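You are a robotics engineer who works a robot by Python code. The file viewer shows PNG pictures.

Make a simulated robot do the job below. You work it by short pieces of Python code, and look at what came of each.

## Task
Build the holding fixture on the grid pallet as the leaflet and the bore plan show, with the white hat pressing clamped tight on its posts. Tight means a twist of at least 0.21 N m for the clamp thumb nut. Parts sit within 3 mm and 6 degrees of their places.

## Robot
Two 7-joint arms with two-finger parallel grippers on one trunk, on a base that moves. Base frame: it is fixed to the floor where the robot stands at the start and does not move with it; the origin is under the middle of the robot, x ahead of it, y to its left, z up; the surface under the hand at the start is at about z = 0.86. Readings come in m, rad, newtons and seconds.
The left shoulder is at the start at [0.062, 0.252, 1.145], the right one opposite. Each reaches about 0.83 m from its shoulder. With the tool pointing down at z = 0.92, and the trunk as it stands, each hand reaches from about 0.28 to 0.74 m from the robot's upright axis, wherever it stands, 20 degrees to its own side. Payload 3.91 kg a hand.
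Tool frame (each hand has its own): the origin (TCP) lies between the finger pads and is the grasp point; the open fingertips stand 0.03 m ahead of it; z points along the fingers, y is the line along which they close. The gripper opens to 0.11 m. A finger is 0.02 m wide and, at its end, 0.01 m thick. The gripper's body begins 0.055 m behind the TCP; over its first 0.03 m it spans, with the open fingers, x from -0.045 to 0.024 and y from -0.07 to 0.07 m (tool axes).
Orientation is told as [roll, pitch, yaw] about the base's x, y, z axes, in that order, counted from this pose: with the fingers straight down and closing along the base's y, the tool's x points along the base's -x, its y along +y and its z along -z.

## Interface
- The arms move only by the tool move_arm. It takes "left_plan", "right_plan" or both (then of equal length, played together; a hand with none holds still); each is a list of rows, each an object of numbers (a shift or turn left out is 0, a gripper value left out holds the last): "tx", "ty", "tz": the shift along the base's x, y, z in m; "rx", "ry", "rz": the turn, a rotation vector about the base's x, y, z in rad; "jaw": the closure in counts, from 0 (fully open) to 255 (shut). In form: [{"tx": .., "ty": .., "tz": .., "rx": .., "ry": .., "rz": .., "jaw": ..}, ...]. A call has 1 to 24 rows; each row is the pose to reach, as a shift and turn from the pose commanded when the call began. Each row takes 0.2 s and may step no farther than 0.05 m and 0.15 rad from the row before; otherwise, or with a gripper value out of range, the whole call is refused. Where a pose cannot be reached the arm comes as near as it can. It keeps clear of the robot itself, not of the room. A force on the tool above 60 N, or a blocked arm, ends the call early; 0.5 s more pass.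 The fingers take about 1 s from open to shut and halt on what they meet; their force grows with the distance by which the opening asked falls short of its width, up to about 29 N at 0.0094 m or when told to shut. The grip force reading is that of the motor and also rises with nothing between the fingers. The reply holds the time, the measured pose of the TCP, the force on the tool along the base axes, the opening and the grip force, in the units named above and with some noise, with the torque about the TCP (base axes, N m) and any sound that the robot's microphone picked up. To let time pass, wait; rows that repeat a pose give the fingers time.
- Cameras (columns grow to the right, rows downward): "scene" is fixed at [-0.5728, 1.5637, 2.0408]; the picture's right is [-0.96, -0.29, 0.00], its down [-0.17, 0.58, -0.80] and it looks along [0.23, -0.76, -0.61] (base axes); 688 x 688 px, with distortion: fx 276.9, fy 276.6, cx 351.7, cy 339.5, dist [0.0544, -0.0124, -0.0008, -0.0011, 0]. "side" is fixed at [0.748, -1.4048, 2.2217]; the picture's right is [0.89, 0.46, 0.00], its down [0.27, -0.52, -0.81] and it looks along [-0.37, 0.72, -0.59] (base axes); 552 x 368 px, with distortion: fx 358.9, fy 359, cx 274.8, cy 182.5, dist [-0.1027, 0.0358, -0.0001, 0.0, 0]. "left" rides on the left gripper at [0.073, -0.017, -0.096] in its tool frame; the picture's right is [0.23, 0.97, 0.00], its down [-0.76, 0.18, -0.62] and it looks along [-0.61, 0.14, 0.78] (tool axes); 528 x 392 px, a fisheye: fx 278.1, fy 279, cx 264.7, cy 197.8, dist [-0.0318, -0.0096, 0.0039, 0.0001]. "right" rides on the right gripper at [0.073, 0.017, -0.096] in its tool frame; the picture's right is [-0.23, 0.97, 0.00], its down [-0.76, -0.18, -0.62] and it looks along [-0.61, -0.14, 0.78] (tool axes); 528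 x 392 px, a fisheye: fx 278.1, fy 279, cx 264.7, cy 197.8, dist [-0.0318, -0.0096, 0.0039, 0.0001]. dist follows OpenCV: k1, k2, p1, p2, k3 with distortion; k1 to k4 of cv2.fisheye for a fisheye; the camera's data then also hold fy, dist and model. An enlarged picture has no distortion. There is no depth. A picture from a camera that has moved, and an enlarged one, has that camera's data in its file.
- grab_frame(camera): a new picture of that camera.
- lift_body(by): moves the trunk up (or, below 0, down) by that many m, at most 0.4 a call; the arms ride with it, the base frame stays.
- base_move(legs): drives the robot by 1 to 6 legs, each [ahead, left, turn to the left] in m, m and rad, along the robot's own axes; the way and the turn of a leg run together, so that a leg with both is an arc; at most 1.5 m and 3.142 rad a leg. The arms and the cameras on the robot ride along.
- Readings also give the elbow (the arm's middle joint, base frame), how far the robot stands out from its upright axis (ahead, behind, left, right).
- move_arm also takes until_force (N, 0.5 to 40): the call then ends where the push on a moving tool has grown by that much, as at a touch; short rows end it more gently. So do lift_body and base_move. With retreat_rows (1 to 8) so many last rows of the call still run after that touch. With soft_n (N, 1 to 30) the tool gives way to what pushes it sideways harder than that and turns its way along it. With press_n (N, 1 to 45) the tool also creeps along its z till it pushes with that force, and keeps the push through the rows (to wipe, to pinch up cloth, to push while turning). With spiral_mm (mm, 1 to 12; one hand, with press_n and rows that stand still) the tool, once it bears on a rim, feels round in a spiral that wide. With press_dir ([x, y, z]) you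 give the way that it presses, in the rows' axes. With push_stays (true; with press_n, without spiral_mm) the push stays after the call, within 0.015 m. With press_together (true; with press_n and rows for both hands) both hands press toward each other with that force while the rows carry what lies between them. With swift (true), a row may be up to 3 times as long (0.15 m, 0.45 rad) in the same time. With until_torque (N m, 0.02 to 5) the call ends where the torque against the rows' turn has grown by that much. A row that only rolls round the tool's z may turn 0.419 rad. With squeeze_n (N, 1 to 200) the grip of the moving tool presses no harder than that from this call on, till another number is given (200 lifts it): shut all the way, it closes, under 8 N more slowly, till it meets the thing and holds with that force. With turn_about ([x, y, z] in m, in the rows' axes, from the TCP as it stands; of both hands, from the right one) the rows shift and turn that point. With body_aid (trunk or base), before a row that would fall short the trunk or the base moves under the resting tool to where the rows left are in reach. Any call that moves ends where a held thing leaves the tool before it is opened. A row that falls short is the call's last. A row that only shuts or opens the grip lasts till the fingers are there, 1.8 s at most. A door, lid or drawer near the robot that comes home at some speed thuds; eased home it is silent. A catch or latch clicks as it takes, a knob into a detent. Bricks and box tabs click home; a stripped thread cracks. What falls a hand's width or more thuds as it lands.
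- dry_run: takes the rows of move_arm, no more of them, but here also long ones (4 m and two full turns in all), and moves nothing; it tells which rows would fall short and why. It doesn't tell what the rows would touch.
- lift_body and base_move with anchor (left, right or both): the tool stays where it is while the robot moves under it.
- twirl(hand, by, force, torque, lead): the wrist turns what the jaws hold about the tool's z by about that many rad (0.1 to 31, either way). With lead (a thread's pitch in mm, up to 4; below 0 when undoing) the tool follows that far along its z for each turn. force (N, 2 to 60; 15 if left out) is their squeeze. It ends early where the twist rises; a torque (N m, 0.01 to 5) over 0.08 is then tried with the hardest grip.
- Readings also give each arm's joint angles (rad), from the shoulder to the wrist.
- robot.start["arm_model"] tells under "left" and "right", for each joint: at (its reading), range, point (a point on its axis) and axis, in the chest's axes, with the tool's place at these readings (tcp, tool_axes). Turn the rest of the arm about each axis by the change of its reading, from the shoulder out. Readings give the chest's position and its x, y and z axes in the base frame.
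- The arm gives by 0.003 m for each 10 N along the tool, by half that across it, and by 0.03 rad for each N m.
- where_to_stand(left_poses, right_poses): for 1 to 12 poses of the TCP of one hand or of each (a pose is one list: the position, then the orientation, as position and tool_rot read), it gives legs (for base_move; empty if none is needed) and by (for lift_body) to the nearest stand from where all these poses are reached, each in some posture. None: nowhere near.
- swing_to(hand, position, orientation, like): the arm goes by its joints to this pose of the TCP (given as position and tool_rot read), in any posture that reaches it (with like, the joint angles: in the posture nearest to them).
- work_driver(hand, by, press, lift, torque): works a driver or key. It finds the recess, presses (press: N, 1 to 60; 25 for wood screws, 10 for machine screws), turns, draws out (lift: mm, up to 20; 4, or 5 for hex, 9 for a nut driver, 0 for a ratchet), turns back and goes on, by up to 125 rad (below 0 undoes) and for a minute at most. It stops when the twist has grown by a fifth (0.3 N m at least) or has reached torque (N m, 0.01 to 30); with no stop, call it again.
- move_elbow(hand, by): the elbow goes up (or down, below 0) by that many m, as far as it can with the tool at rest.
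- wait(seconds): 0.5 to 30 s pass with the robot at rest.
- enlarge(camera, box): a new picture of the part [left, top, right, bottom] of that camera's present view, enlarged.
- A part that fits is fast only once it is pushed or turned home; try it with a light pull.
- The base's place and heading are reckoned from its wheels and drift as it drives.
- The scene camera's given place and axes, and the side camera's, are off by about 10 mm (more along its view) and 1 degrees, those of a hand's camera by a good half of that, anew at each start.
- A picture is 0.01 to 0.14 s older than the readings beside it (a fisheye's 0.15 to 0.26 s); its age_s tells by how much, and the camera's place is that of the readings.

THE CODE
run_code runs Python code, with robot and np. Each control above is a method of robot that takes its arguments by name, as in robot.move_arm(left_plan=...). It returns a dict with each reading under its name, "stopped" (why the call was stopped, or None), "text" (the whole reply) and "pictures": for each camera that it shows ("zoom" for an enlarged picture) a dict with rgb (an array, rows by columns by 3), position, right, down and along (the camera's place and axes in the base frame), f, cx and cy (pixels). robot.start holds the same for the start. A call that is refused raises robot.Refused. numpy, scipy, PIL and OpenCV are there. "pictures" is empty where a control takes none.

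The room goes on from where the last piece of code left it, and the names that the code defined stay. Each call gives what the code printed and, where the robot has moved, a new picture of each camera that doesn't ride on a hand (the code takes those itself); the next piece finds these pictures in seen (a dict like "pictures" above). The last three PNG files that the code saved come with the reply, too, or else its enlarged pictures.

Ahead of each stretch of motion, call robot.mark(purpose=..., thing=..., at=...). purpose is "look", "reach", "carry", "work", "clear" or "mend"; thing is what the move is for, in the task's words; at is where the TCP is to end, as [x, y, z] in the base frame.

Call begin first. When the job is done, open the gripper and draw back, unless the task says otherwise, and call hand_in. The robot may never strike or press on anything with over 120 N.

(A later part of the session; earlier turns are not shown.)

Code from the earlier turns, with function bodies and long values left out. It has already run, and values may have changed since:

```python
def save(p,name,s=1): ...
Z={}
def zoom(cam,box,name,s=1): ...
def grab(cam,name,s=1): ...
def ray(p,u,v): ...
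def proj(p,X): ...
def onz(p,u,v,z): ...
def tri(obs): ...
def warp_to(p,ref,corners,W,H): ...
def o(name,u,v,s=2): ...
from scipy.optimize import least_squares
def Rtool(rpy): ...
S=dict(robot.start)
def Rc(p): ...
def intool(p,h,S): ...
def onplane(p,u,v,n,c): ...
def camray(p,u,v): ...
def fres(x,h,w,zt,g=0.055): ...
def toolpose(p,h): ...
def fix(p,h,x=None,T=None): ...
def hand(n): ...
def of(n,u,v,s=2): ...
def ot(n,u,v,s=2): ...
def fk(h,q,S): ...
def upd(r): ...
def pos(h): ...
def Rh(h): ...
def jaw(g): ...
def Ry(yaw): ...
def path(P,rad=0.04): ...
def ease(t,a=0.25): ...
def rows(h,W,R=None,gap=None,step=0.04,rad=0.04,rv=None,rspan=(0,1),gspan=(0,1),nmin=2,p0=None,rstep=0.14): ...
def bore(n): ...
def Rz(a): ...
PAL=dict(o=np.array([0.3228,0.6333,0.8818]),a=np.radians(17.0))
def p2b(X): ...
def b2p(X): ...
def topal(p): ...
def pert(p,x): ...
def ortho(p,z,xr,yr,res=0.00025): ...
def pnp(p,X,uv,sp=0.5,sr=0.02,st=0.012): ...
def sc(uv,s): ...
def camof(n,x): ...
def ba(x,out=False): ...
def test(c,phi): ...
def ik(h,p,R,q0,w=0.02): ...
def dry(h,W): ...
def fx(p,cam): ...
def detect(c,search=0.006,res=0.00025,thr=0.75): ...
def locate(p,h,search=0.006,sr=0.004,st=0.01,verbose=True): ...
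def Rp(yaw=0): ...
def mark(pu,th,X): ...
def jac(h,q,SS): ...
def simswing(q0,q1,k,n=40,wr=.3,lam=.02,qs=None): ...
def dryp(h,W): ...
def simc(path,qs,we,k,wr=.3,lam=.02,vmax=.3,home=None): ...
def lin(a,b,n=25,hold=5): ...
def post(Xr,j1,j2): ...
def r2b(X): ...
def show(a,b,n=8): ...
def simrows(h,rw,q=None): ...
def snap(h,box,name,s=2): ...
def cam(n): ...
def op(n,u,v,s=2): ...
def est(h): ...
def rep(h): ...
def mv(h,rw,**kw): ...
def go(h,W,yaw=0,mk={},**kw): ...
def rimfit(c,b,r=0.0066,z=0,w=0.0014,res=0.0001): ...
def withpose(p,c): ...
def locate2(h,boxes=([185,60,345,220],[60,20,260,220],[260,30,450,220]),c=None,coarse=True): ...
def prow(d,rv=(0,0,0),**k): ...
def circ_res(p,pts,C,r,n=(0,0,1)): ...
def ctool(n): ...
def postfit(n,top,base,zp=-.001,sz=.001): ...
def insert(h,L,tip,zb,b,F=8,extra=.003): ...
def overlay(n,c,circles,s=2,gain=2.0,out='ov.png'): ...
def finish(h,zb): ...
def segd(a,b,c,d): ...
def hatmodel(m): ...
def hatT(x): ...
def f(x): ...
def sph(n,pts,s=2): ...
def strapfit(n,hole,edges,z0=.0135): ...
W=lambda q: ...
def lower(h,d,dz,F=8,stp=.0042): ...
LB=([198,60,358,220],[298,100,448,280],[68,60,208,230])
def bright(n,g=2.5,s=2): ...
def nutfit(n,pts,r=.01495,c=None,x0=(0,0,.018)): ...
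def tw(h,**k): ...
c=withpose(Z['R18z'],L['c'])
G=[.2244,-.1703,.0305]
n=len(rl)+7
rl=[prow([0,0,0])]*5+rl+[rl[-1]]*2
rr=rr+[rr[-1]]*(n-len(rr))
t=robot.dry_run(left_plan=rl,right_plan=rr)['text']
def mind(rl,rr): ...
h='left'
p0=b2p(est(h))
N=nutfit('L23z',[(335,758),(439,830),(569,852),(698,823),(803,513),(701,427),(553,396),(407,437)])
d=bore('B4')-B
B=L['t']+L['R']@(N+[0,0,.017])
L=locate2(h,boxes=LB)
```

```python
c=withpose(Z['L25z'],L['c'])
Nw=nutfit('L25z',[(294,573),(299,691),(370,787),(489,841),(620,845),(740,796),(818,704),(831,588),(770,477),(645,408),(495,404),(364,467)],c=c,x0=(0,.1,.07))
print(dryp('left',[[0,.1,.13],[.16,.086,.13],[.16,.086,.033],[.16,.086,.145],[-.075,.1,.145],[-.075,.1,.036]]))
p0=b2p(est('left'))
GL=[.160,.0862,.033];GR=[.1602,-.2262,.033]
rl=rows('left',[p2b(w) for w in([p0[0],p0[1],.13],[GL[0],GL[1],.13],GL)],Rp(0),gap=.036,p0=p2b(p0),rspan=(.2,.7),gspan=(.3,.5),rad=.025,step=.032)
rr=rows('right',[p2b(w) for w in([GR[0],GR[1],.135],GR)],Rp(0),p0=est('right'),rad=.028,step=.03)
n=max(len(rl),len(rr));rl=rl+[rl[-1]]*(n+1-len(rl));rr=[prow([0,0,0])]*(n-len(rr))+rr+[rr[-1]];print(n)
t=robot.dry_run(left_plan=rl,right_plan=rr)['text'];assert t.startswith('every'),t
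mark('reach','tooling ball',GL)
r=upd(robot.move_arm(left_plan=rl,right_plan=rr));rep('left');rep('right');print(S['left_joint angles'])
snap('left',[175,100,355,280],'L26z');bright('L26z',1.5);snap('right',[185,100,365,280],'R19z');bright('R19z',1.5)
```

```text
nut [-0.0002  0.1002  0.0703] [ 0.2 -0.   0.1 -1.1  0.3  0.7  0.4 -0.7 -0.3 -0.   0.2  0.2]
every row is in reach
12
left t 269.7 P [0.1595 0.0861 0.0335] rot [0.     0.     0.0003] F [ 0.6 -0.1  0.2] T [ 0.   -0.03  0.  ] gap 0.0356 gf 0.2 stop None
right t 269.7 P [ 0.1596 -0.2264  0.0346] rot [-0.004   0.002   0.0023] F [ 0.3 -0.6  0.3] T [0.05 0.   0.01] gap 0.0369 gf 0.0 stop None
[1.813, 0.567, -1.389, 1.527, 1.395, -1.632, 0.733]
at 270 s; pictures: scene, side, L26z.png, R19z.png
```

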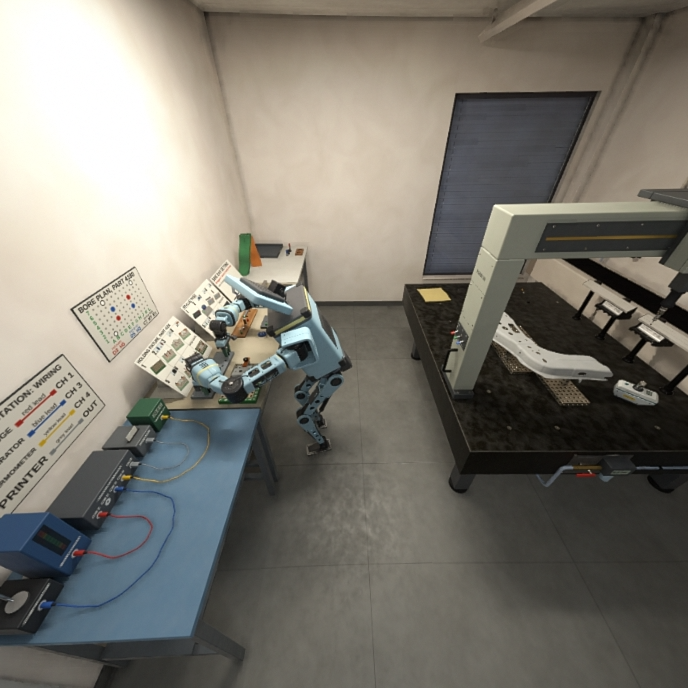

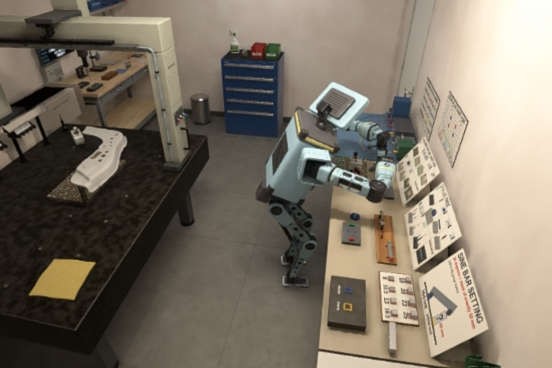

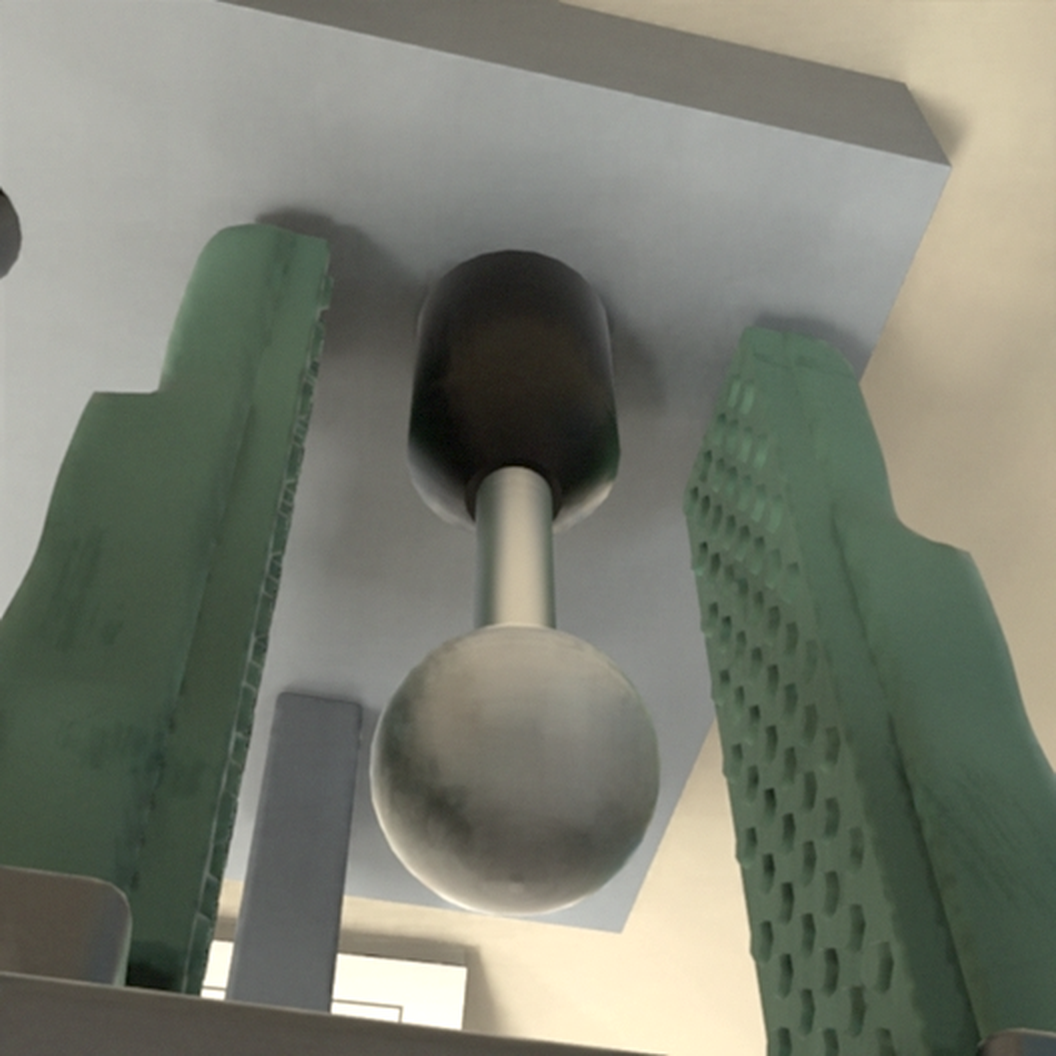

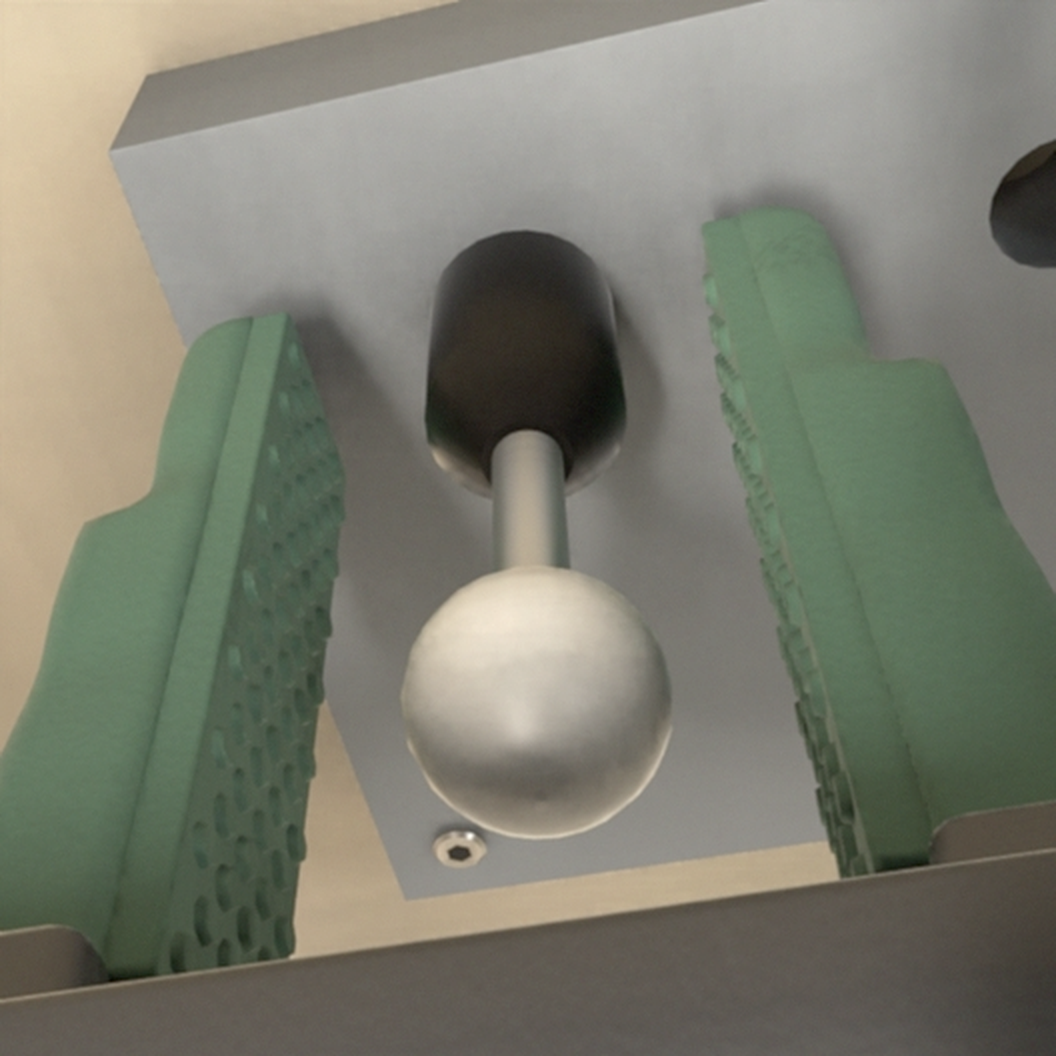

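```python
def sphd(c,pts):
    D=np.array([ray(c,*sc(uv,2))[0] for uv in pts]);a=np.linalg.lstsq(D,np.ones(len(D)),rcond=None)[0];ca=1/np.linalg.norm(a);return c['position'],a*ca,np.sqrt(1-ca*ca)
for n,bp,fp,zb_ in(('L26z',[(370,768),(660,768),(516,623),(516,915),(413,666),(618,666),(413,872),(618,872)],[(514,250),(465,262),(563,263),(432,289),(596,290),(419,322),(609,322)],.0378),
                ('R19z',[(401,700),(672,705),(535,565),(537,838),(441,605),(632,605),(441,797),(632,799)],[(523,230),(478,242),(568,242),(446,267),(600,268),(433,298),(614,298)],.0392)):
    c=ctool(n);s=least_squares(lambda x:np.array(circ_res(c,fp,np.r_[x[:2],zb_],x[2]))*1e4,[0,0,.009]);print(n,'foot',s.x)
    o_,d_,s_=sphd(c,bp)
    for R_ in(.009,.0095,.01):print('  ',R_,o_+d_*R_/s_)
```

```text
L26z foot [-0.0005 -0.0002  0.0091]
   0.009 [ 0.0028 -0.0011 -0.0211]
   0.0095 [-0.0009 -0.0002 -0.0175]
   0.01 [-0.0046  0.0006 -0.0139]
R19z foot [-0.0008  0.0009  0.0091]
   0.009 [ 0.0027  0.001  -0.0198]
   0.0095 [-0.001   0.0004 -0.0158]
   0.01 [-0.0048 -0.0002 -0.0117]
at 270 s; pictures: none, as the robot has not moved
```

```python
r=upd(robot.move_arm(left_plan=[dict(jaw=255)],right_plan=[dict(jaw=255)]));rep('left');rep('right')
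assert .015<S['left_finger_gap']<.02 and .015<S['right_finger_gap']<.02
pl=b2p(est('left'));pr=b2p(est('right'));b1=bore('B1');k7=bore('K7')
rl=rows('left',[p2b(w) for w in([pl[0],pl[1],.148],b1+[-.001,0,.148],b1+[-.001,0,.066])],Rp(0),p0=p2b(pl),rad=.03,step=.036)
rr=rows('right',[p2b(w) for w in([pr[0],pr[1],.095],k7+[-.001,0,.095],k7+[-.001,0,.067])],Rp(0),p0=p2b(pr),rad=.025,nmin=len(rl))
t=robot.dry_run(left_plan=rl,right_plan=rr)['text'];assert t.startswith('every'),t
assert mind(rl,rr)>.2
mark('carry','tooling ball',b1+[0,0,.038])
r=upd(robot.move_arm(left_plan=rl,right_plan=rr));rep('left');rep('right');print(S['left_joint angles'])
upd(robot.wait(seconds=.5))
LL=locate2('left',boxes=([185,60,345,220],[60,60,240,240],[280,80,430,250]))
snap('left',[175,100,355,280],'L27z');bright('L27z',1.5);snap('left',None,'L27')
```

```text
left t 270.5 P [0.1594 0.0862 0.0334] rot [0.     0.     0.0003] F [-0.3 -0.2  0.5] T [-0.02  0.03  0.02] gap 0.0176 gf 29.5 stop None
right t 270.5 P [ 0.1597 -0.2262  0.0343] rot [-0.002   0.002   0.0023] F [ 0.3  0.2 -0.5] T [ 0.01  0.02 -0.02] gap 0.0177 gf 28.6 stop None
arm distance [0.31 0.31 0.31 0.31 0.31 0.3  0.28 0.28 0.27 0.27 0.27 0.26 0.25 0.25 0.25 0.25] [ 1.7427  1.0711 -1.3108  2.4671  1.5001 -1.6828  1.1698] [ 1.9155  0.2143 -1.4831  1.7448  1.4812 -1.6525  1.7273]
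left t 274.0 P [-0.0755  0.0988  0.0668] rot [0.     0.     0.0003] F [ 0.   1.  -0.2] T [-0.02  0.01 -0.04] gap 0.0176 gf 28.6 stop None
right t 274.0 P [ 0.0737 -0.0998  0.0666] rot [ 0.006  -0.001  -0.0007] F [ 0.3  0.3 -1.2] T [ 0.03 -0.01 -0.03] gap 0.0177 gf 28.5 stop None
[1.806, 1.079, -1.381, 2.464, 1.51, -1.649, 1.168]
rims 19 med err mm 0.0397813731550338 
  vis [-0.0753  0.0996  0.0651] [ 0.001  -0.0007  0.0001] 
  est [-0.0754  0.0998  0.0669] [-0.0002  0.0001  0.0009]
at 275 s; pictures: scene, side, L27z.png, L27.png
```

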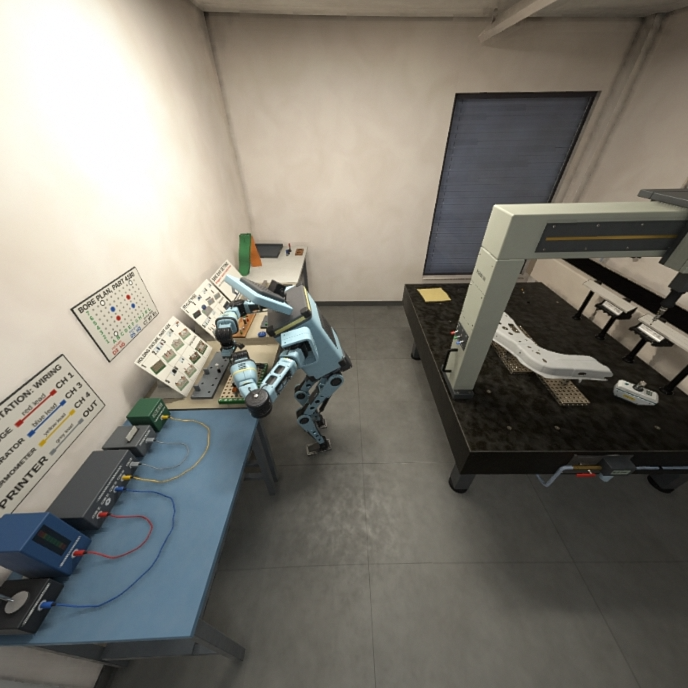

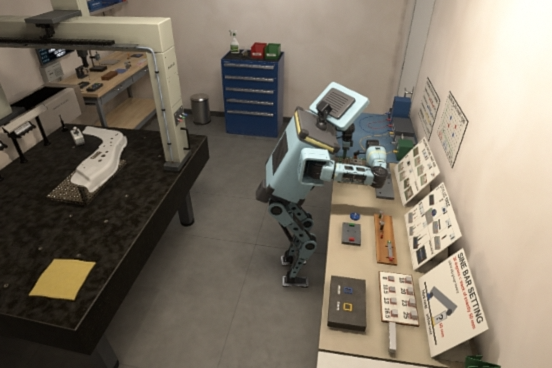

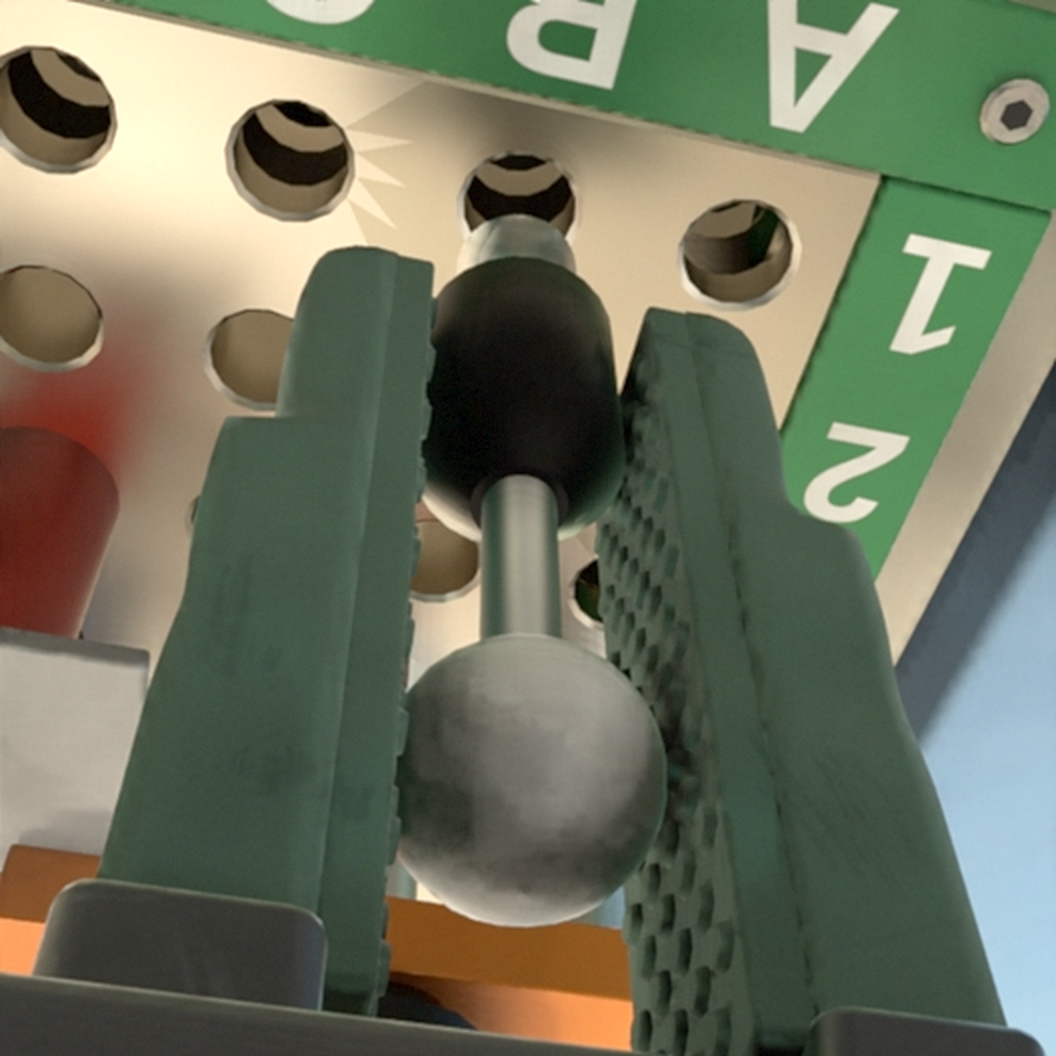

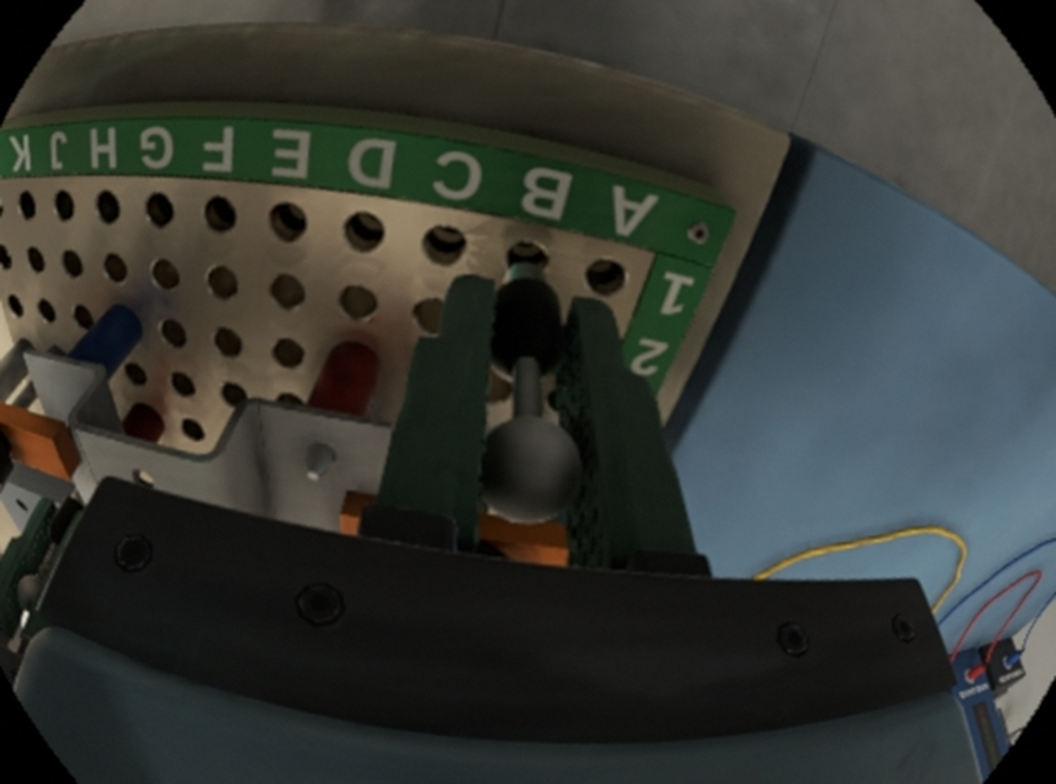

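```python
def ballfit(n,bp,fp,zb0):
    c=ctool(n);o_,d_,s_=sphd(c,bp)
    def f(x):
        Bc=np.array([x[0]+x[3],x[1]+x[4],x[2]-.0552]);v=Bc-o_
        return np.r_[np.array(circ_res(c,fp,x[:3],.009))/1e-4,np.cross(v,d_)/1e-4,(np.linalg.norm(v)-.0095/s_)/.0006,x[3:5]/.0005,(x[2]-zb0)/.001]
    s=least_squares(f,[0,0,zb0,0,0],x_scale=.001);x=s.x;print('ball in hand',x,s.fun.round(1))
    return np.array([x[0]-x[3]*.29,x[1]-x[4]*.29,x[2]+.016]),x[2]
tipL,zbL=ballfit('L27z',[(667,780),(521,633),(522,927),(418,677),(624,677),(418,883),(624,883)],[(519,256),(470,268),(568,269),(600,296),(438,295)],.0375)
r=insert('left',LL,tipL,zbL,bore('B1'),F=6,extra=.0015)
LR=locate2('right',boxes=([185,40,345,200],[80,10,240,170],[290,20,450,180]))
snap('right',[185,90,365,270],'R20z');bright('R20z',1.5);snap('right',None,'R20')
```

```text
ball in hand [-0.0005  0.0002  0.037  -0.0005  0.    ] [ 0.4  0.  -0.4  0.2 -0.1 -0.  -0.2  0.  -0.2 -1.   0.  -0.5]
tip [-0.0749  0.0998  0.0122] corr [-0.0001  0.0002]
left t 276.2 P [-0.076   0.1     0.0387] rot [ 0.     -0.001   0.0003] F [ 0.5 -0.1  5. ] T [0.   0.07 0.01] gap 0.0176 gf 28.7 stop None
rims 13 med err mm 0.03574081978425376 
  vis [ 0.0735 -0.1002  0.0658] [0.0048 0.0005 0.0014] 
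  est [ 0.0744 -0.1002  0.0667] [ 0.0058 -0.0001 -0.0005]
at 276 s; pictures: scene, side, R20z.png, R20.png
```

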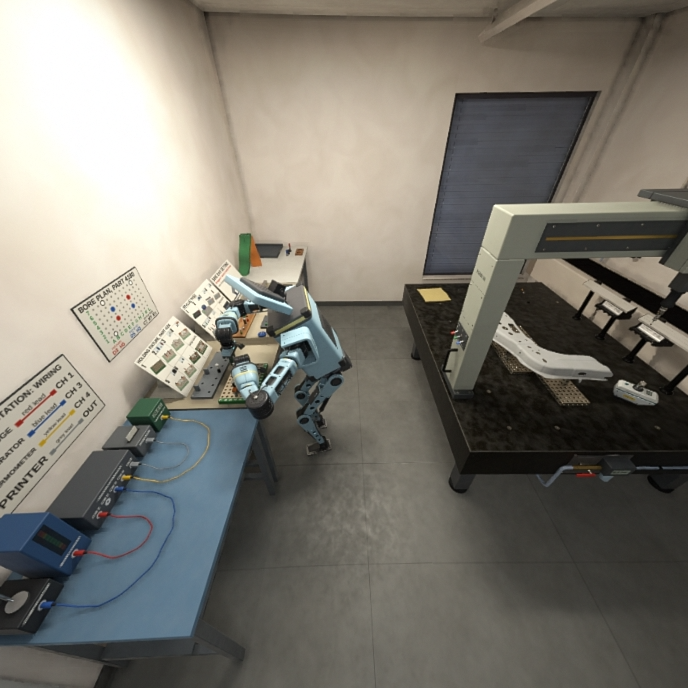

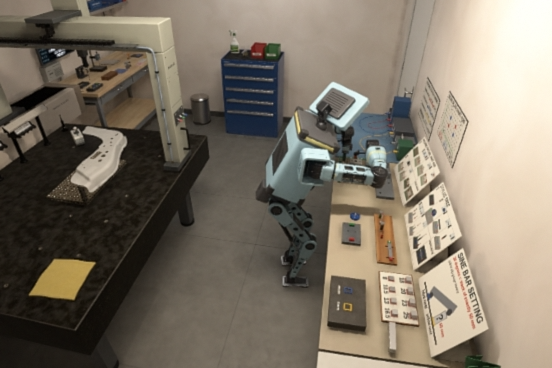

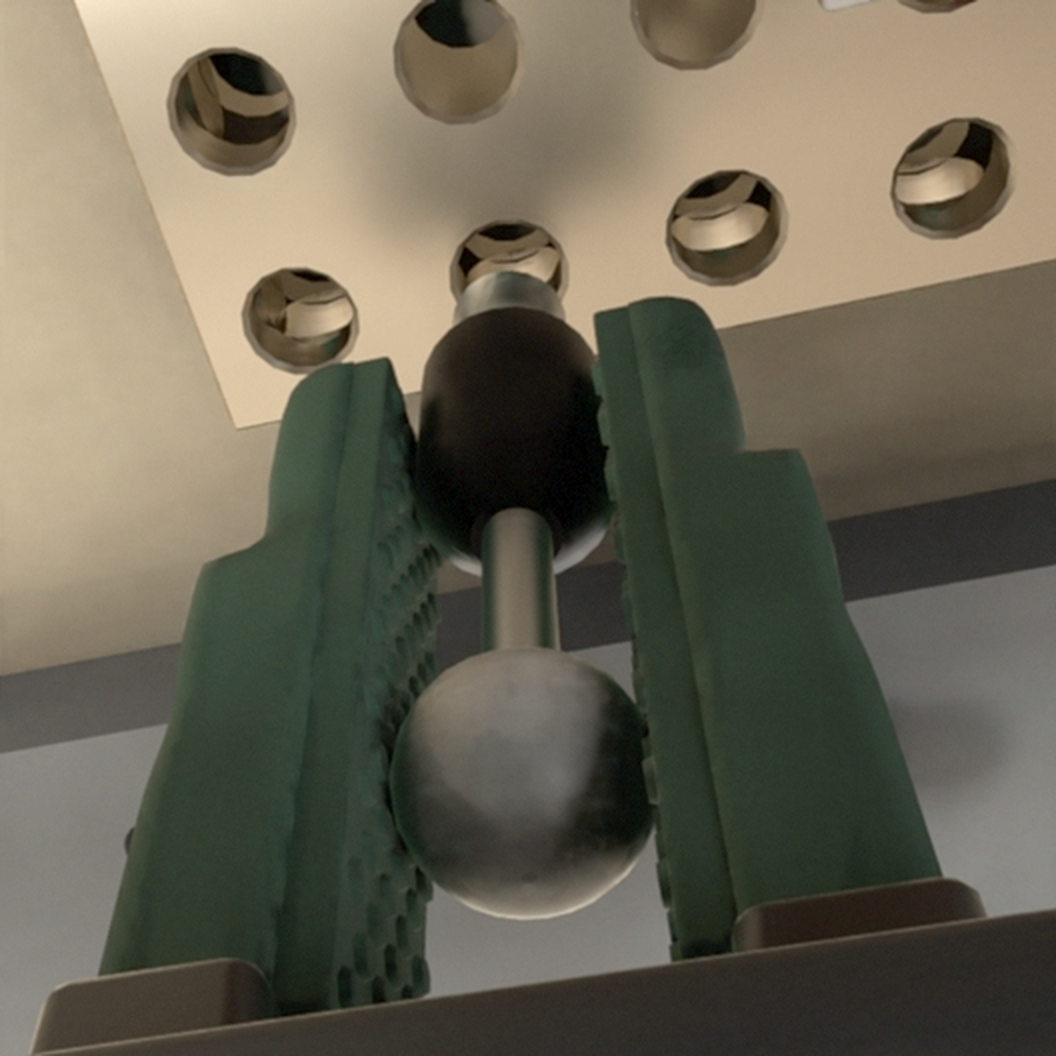

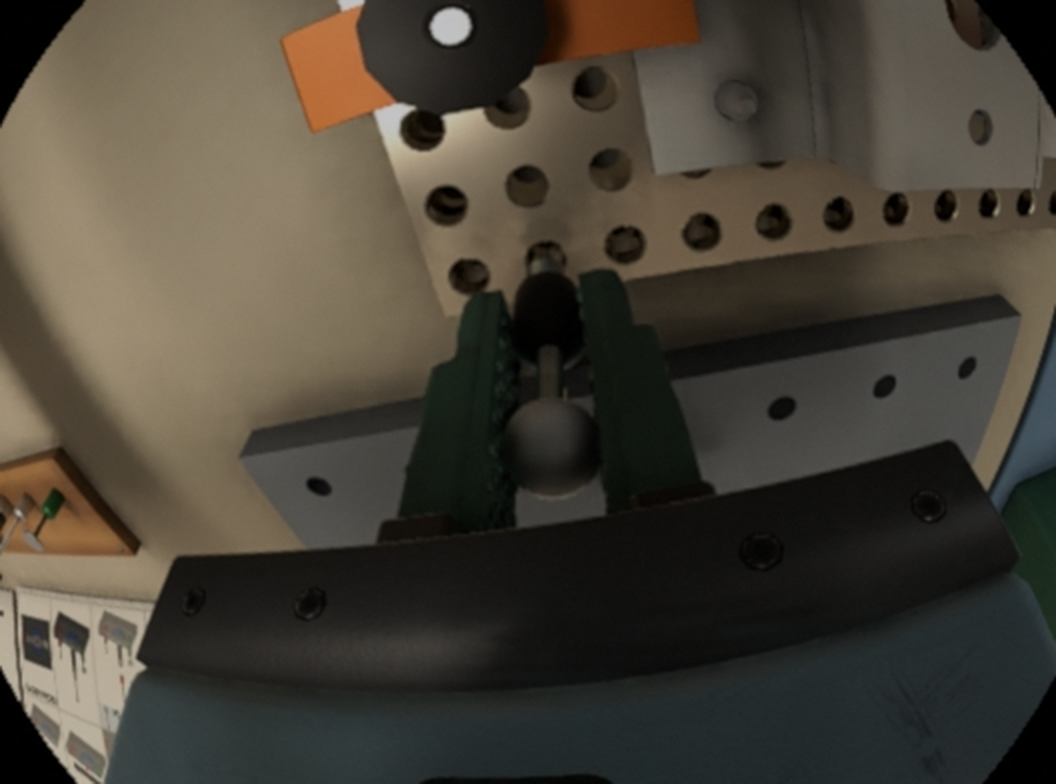

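```python
tipR,zbR=ballfit('R20z',[(391,782),(524,647),(527,919),(429,686),(620,686),(622,879),(432,880)],[(510,306),(465,318),(554,317),(434,346),(585,343),(421,378)],.0385)
r=insert('right',LR,tipR,zbR,bore('K7'),F=6,extra=.0015)
```

```text
ball in hand [-0.0008 -0.0003  0.0379 -0.0005 -0.0001] [ 1.1  0.4 -0.4 -0.6 -0.9 -0.6  0.  -0.3 -0.   0.1 -1.1 -0.1 -0.6]
tip [ 0.0741 -0.1003  0.0119] corr [0.0009 0.0003]
right t 278.1 P [ 0.0751 -0.1006  0.0395] rot [ 0.006   0.001  -0.0007] F [1.2 0.3 4.9] T [-0.03 -0.    0.03] gap 0.0177 gf 29.3 stop None
at 278 s; pictures: scene, side
```

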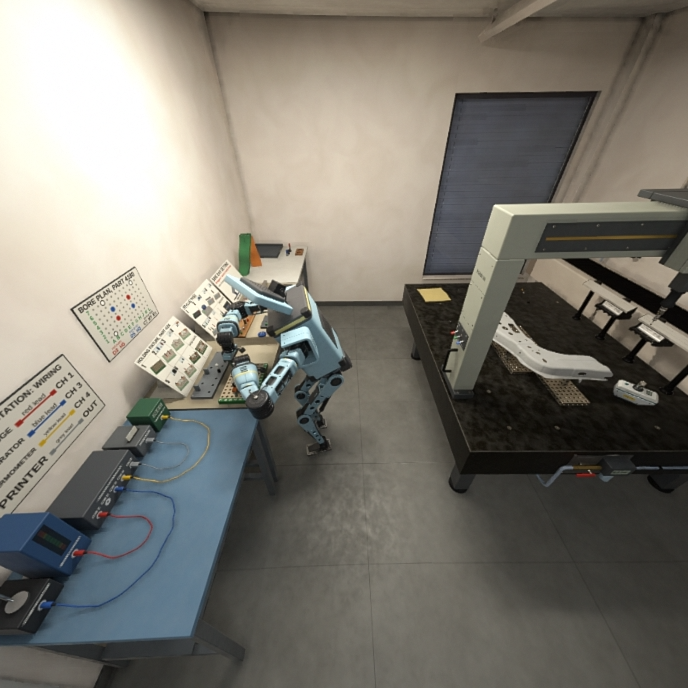

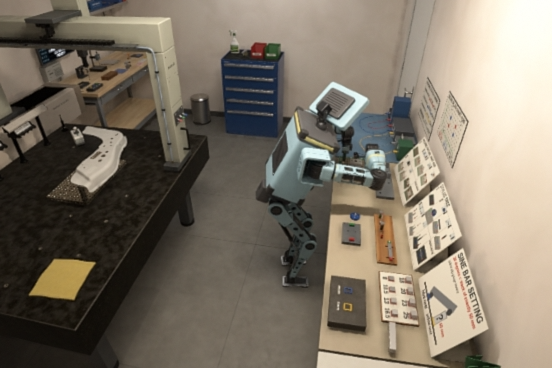

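```python
mark('clear','tooling ball',b1+[0,0,.13])
r=upd(robot.move_arm(left_plan=[dict(jaw=jaw(.036),tz=.001)],right_plan=[dict(jaw=jaw(.036),tz=.001)]));rep('left');rep('right')
LL=locate2('left',boxes=([185,60,345,220],[40,60,220,240],[300,80,450,250]))
LR=locate2('right',boxes=([185,40,345,200],[60,10,220,170],[310,20,480,180]))
assert abs(LL['t'][2]-zbL)<.002 and abs(LR['t'][2]-zbR)<.002
pl=b2p(est('left'));pr=b2p(est('right'));G=[.160,-.0703,.033]
rl=rows('left',[p2b(w) for w in([pl[0],pl[1],.135],[G[0],G[1],.135],G)],Rp(0),p0=p2b(pl),rad=.03,step=.04)
rr=rows('right',[p2b(w) for w in([pr[0],pr[1],.15],[.07,-.37,.17])],Rp(0),gap=.11,gspan=(.5,1),p0=p2b(pr),rad=.035,step=.042)
rr=rr+[rr[-1]]*(len(rl)+1-len(rr));rl=rl+[rl[-1]]
t=robot.dry_run(left_plan=rl,right_plan=rr)['text'];assert t.startswith('every'),t
assert mind(rl,rr)>.2
mark('reach','tooling ball',G)
r=upd(robot.move_arm(left_plan=rl,right_plan=rr));rep('left');rep('right');print(S['left_joint angles'])
snap('left',[175,100,355,280],'L28z');bright('L28z',1.5)
```

```text
left t 278.9 P [-0.075   0.0988  0.0388] rot [ 0.002  -0.001   0.0003] F [ 0.4 -0.   0.3] T [-0.03 -0.   -0.01] gap 0.0357 gf 0.0 stop None
right t 278.9 P [ 0.0742 -0.1006  0.0383] rot [ 0.006  -0.001  -0.0007] F [-0.3  0.7  0.5] T [-0.01 -0.01  0.01] gap 0.0353 gf 0.0 stop None
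rims 17 med err mm 0.05550642169584869 
  vis [-0.0754  0.099   0.0365] [ 0.002  -0.0022  0.0003] 
  est [-0.0753  0.0991  0.0379] [ 0.0021 -0.0014  0.0012]
rims 6 med err mm 0.02303792454781684 
  vis [ 0.0744 -0.1     0.0372] [ 0.0033 -0.0006  0.0006] 
  est [ 0.0751 -0.1005  0.0374] [ 0.0051 -0.0006 -0.0009]
arm distance [0.25 0.25 0.25 0.25 0.26 0.26 0.27 0.28 0.3  0.31 0.32 0.31 0.31 0.31 0.31 0.31 0.31] [ 1.8813  0.2287 -1.5072  1.4404  1.4333 -1.5848  1.0015] [ 1.9898  1.0305 -1.2033  2.258   1.781  -1.8432  1.4585]
left t 282.5 P [ 0.1605 -0.0702  0.0328] rot [ 0.     -0.001   0.0003] F [-0.3  0.2  0.7] T [ 0.04  0.01 -0.02] gap 0.0357 gf 0.1 stop None
right t 282.5 P [ 0.07   -0.3689  0.1697] rot [-0.006  -0.007  -0.0017] F [-0.3  0.6 -0.5] T [-0.02 -0.   -0.03] gap 0.11 gf 0.1 stop None
[1.876, 0.23, -1.496, 1.443, 1.424, -1.595, 1.002]
at 283 s; pictures: scene, side, L28z.png
```

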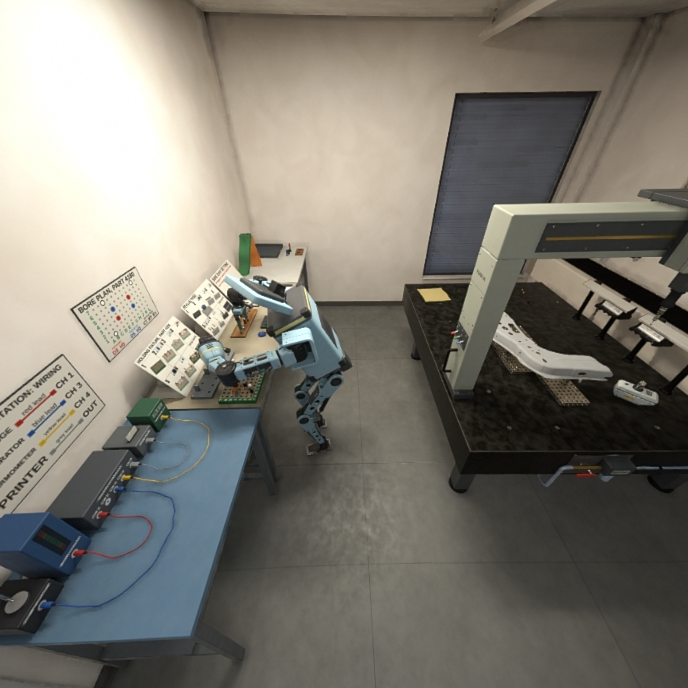

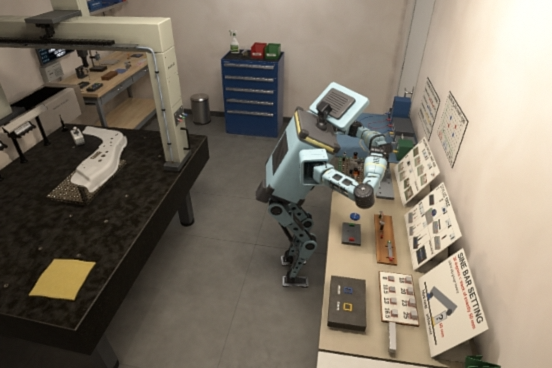

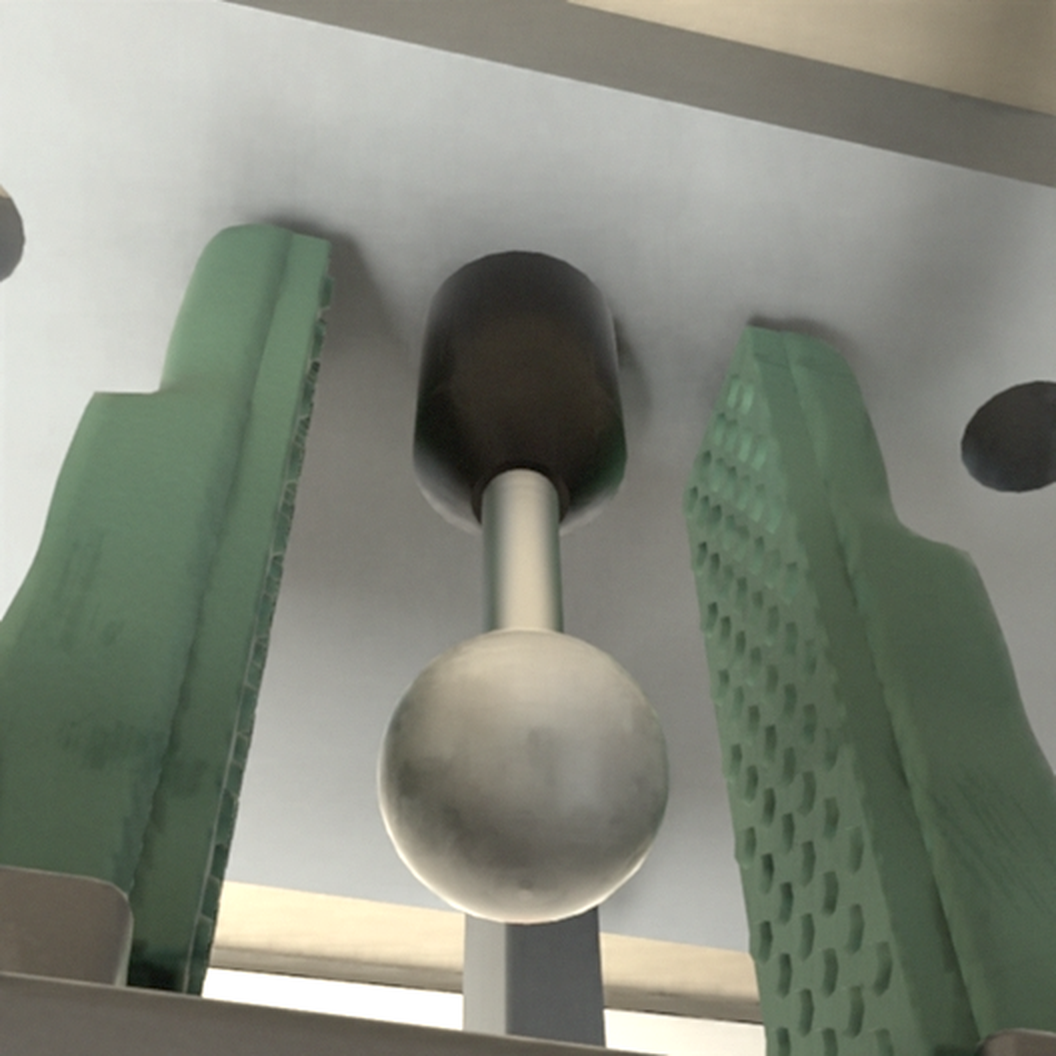

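```python
h='left'
r=mv(h,[dict(jaw=255)]);assert .015<S['left_finger_gap']<.02
c7=bore('C7');mark('carry','tooling ball',c7+[0,0,.038])
pl=b2p(est(h))
r=go(h,[[pl[0],pl[1],.095],c7+[0,0,.095],c7+[0,0,.066]],rad=.025,step=.034)
upd(robot.wait(seconds=.5))
CB=([185,40,345,200],[70,20,240,190],[290,10,450,170])
LL=locate2(h,boxes=CB)
snap('left',[175,100,355,280],'L29z');bright('L29z',1.5);snap('left',None,'L29')
```

```text
left t 283.3 P [ 0.1604 -0.0699  0.0326] rot [ 0.002  -0.001   0.0003] F [ 1.4  0.8 -0.7] T [ 0.   -0.02  0.  ] gap 0.0176 gf 28.7 stop None
left t 285.7 P [0.0746 0.0747 0.0674] rot [ 0.      0.005  -0.0037] F [-0.3 -0.4 -0.6] T [-0.04  0.01 -0.01] gap 0.0176 gf 28.9 stop None
rims 12 med err mm 0.020664634397496443 
  vis [0.0744 0.0747 0.0659] [ 0.0013  0.005  -0.0002] 
  est [0.0748 0.0749 0.067 ] [0.0009 0.0049 0.0005]
at 286 s; pictures: scene, side, L29z.png, L29.png
```

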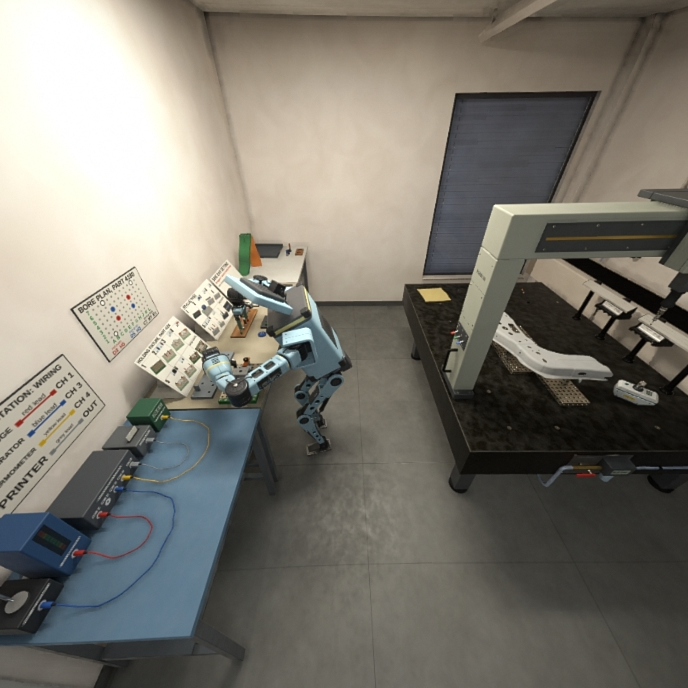

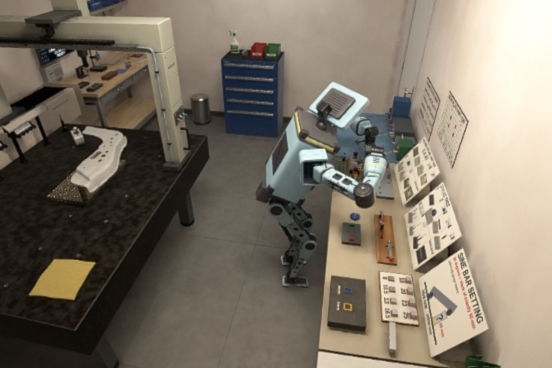

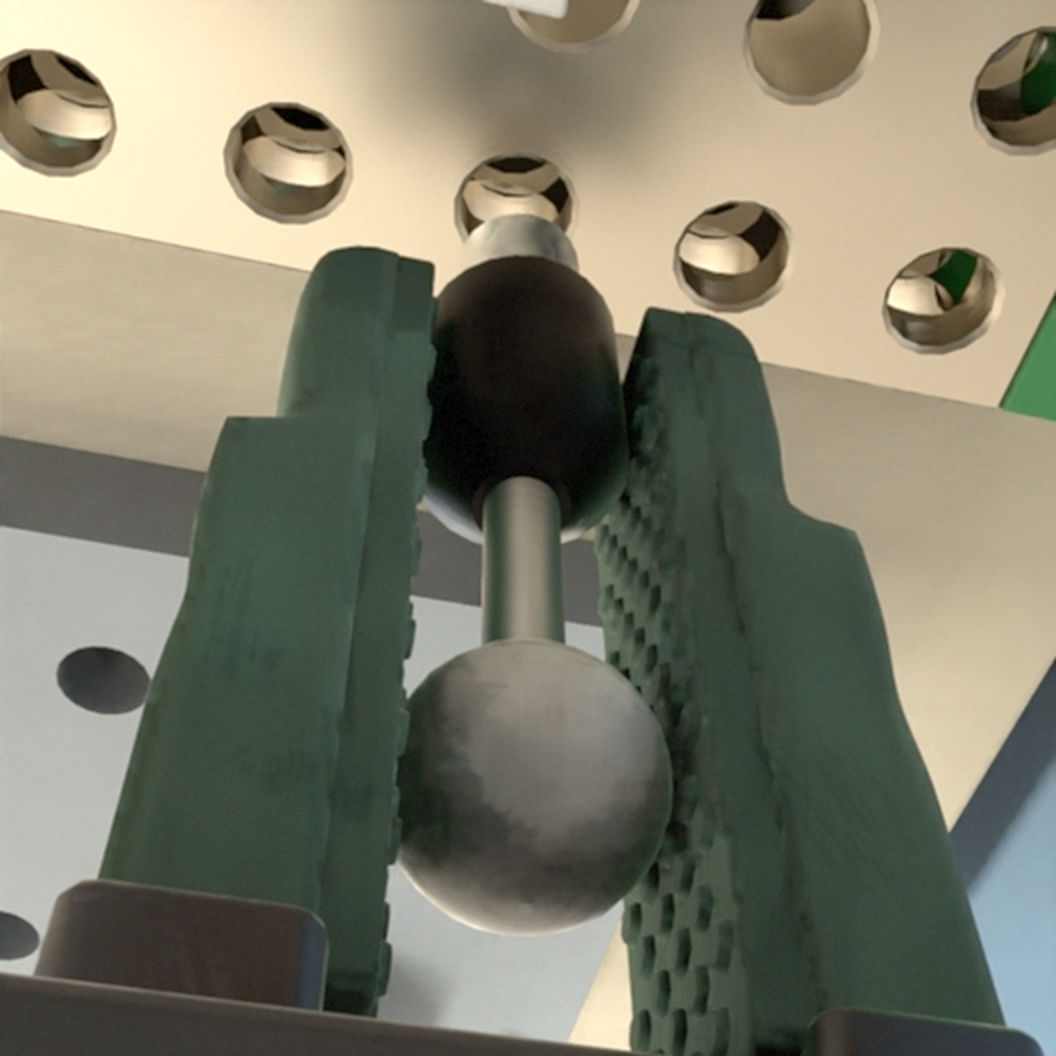

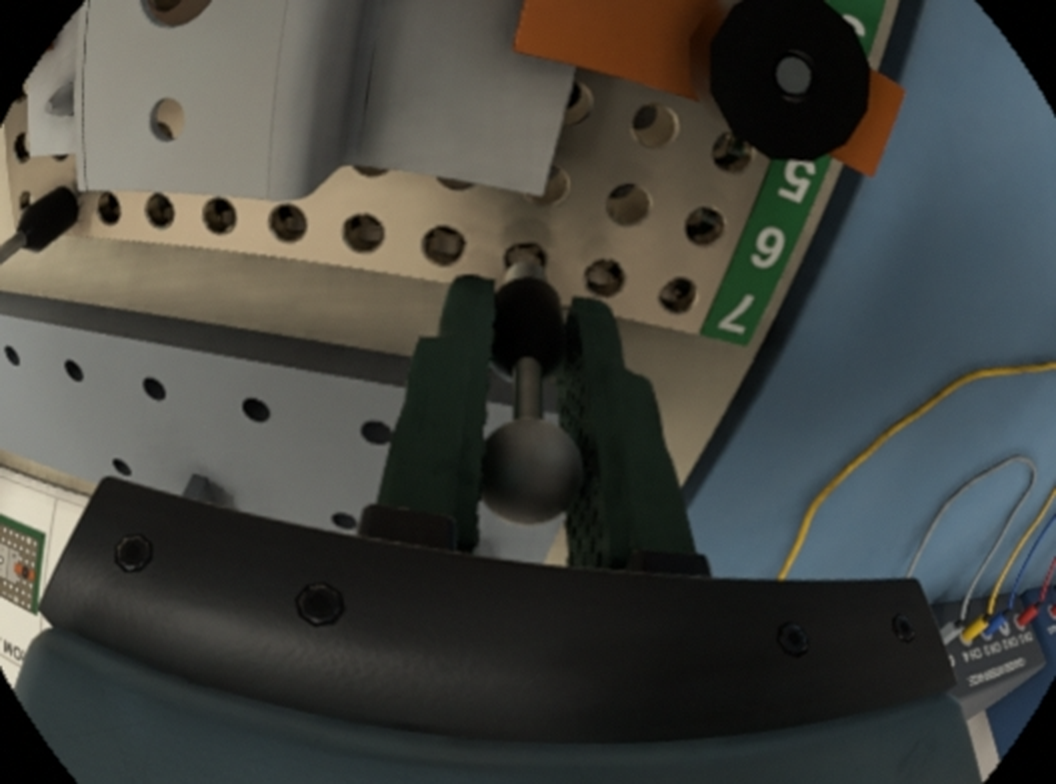

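```python
tipL,zbL=ballfit('L29z',[(672,787),(524,639),(526,935),(420,683),(628,683),(421,891),(629,891)],[(521,256),(472,268),(570,269),(603,297),(440,295)],.0365)
r=insert('left',LL,tipL,zbL,c7,F=6,extra=.0015)
if b2p(pos(h))[2]>zbL+.005:
    r=mv(h,[prow([0,0,0])]*3,press_n=8,spiral_mm=2)
assert abs(b2p(pos(h))[2]-.0012-zbL)<.0025
mark('clear','tooling ball',[0,.11,.23])
r=mv(h,[dict(jaw=jaw(.036),tz=.001)])
pl=b2p(est(h))
r=go(h,[[pl[0],pl[1],.16],[0,.11,.23]],gap=.11,gspan=(.55,1),rad=.04,step=.034)
upd(robot.wait(seconds=.5))
LL=locate2(h,boxes=([185,20,345,180],[90,20,230,170]))
snap('left',[110,20,330,200],'L30z');bright('L30z',1.2)
zoom('scene',[205,345,275,415],'fin1',1.4);zoom('side',[325,145,385,190],'fin2',2)
```

```text
ball in hand [-0.      0.0003  0.0361 -0.0006  0.0001] [ 0.6  0.1 -0.4  0.2 -0.2 -0.1 -0.3  0.  -0.4 -1.2  0.2 -0.4]
tip [0.074  0.075  0.0138] corr [ 0.001 -0.   ]
left t 287.9 P [0.0759 0.0761 0.0378] rot [-0.008   0.005   0.0013] F [-0.   0.2  4.2] T [ 0.09  0.01 -0.02] gap 0.0176 gf 29.6 stop None
left t 288.5 P [0.0758 0.0767 0.0362] rot [-0.004   0.004   0.0003] F [-0.  -0.8  0.2] T [0.02 0.04 0.01] gap 0.0355 gf 0.0 stop None
left t 290.8 P [0.0002 0.11   0.2321] rot [-0.002   0.004  -0.0007] F [-0.2 -0.4 -0.5] T [-0.03  0.02 -0.03] gap 0.1099 gf 0.1 stop None
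rims 16 med err mm 0.027389658620785576 
  vis [-0.      0.1093  0.2295] [-0.0008  0.0035 -0.0002] 
  est [0.0001 0.1092 0.2313] [-0.0021  0.0046  0.0001]
at 291 s; pictures: scene, side, L30z.png, fin1.png, fin2.png
```

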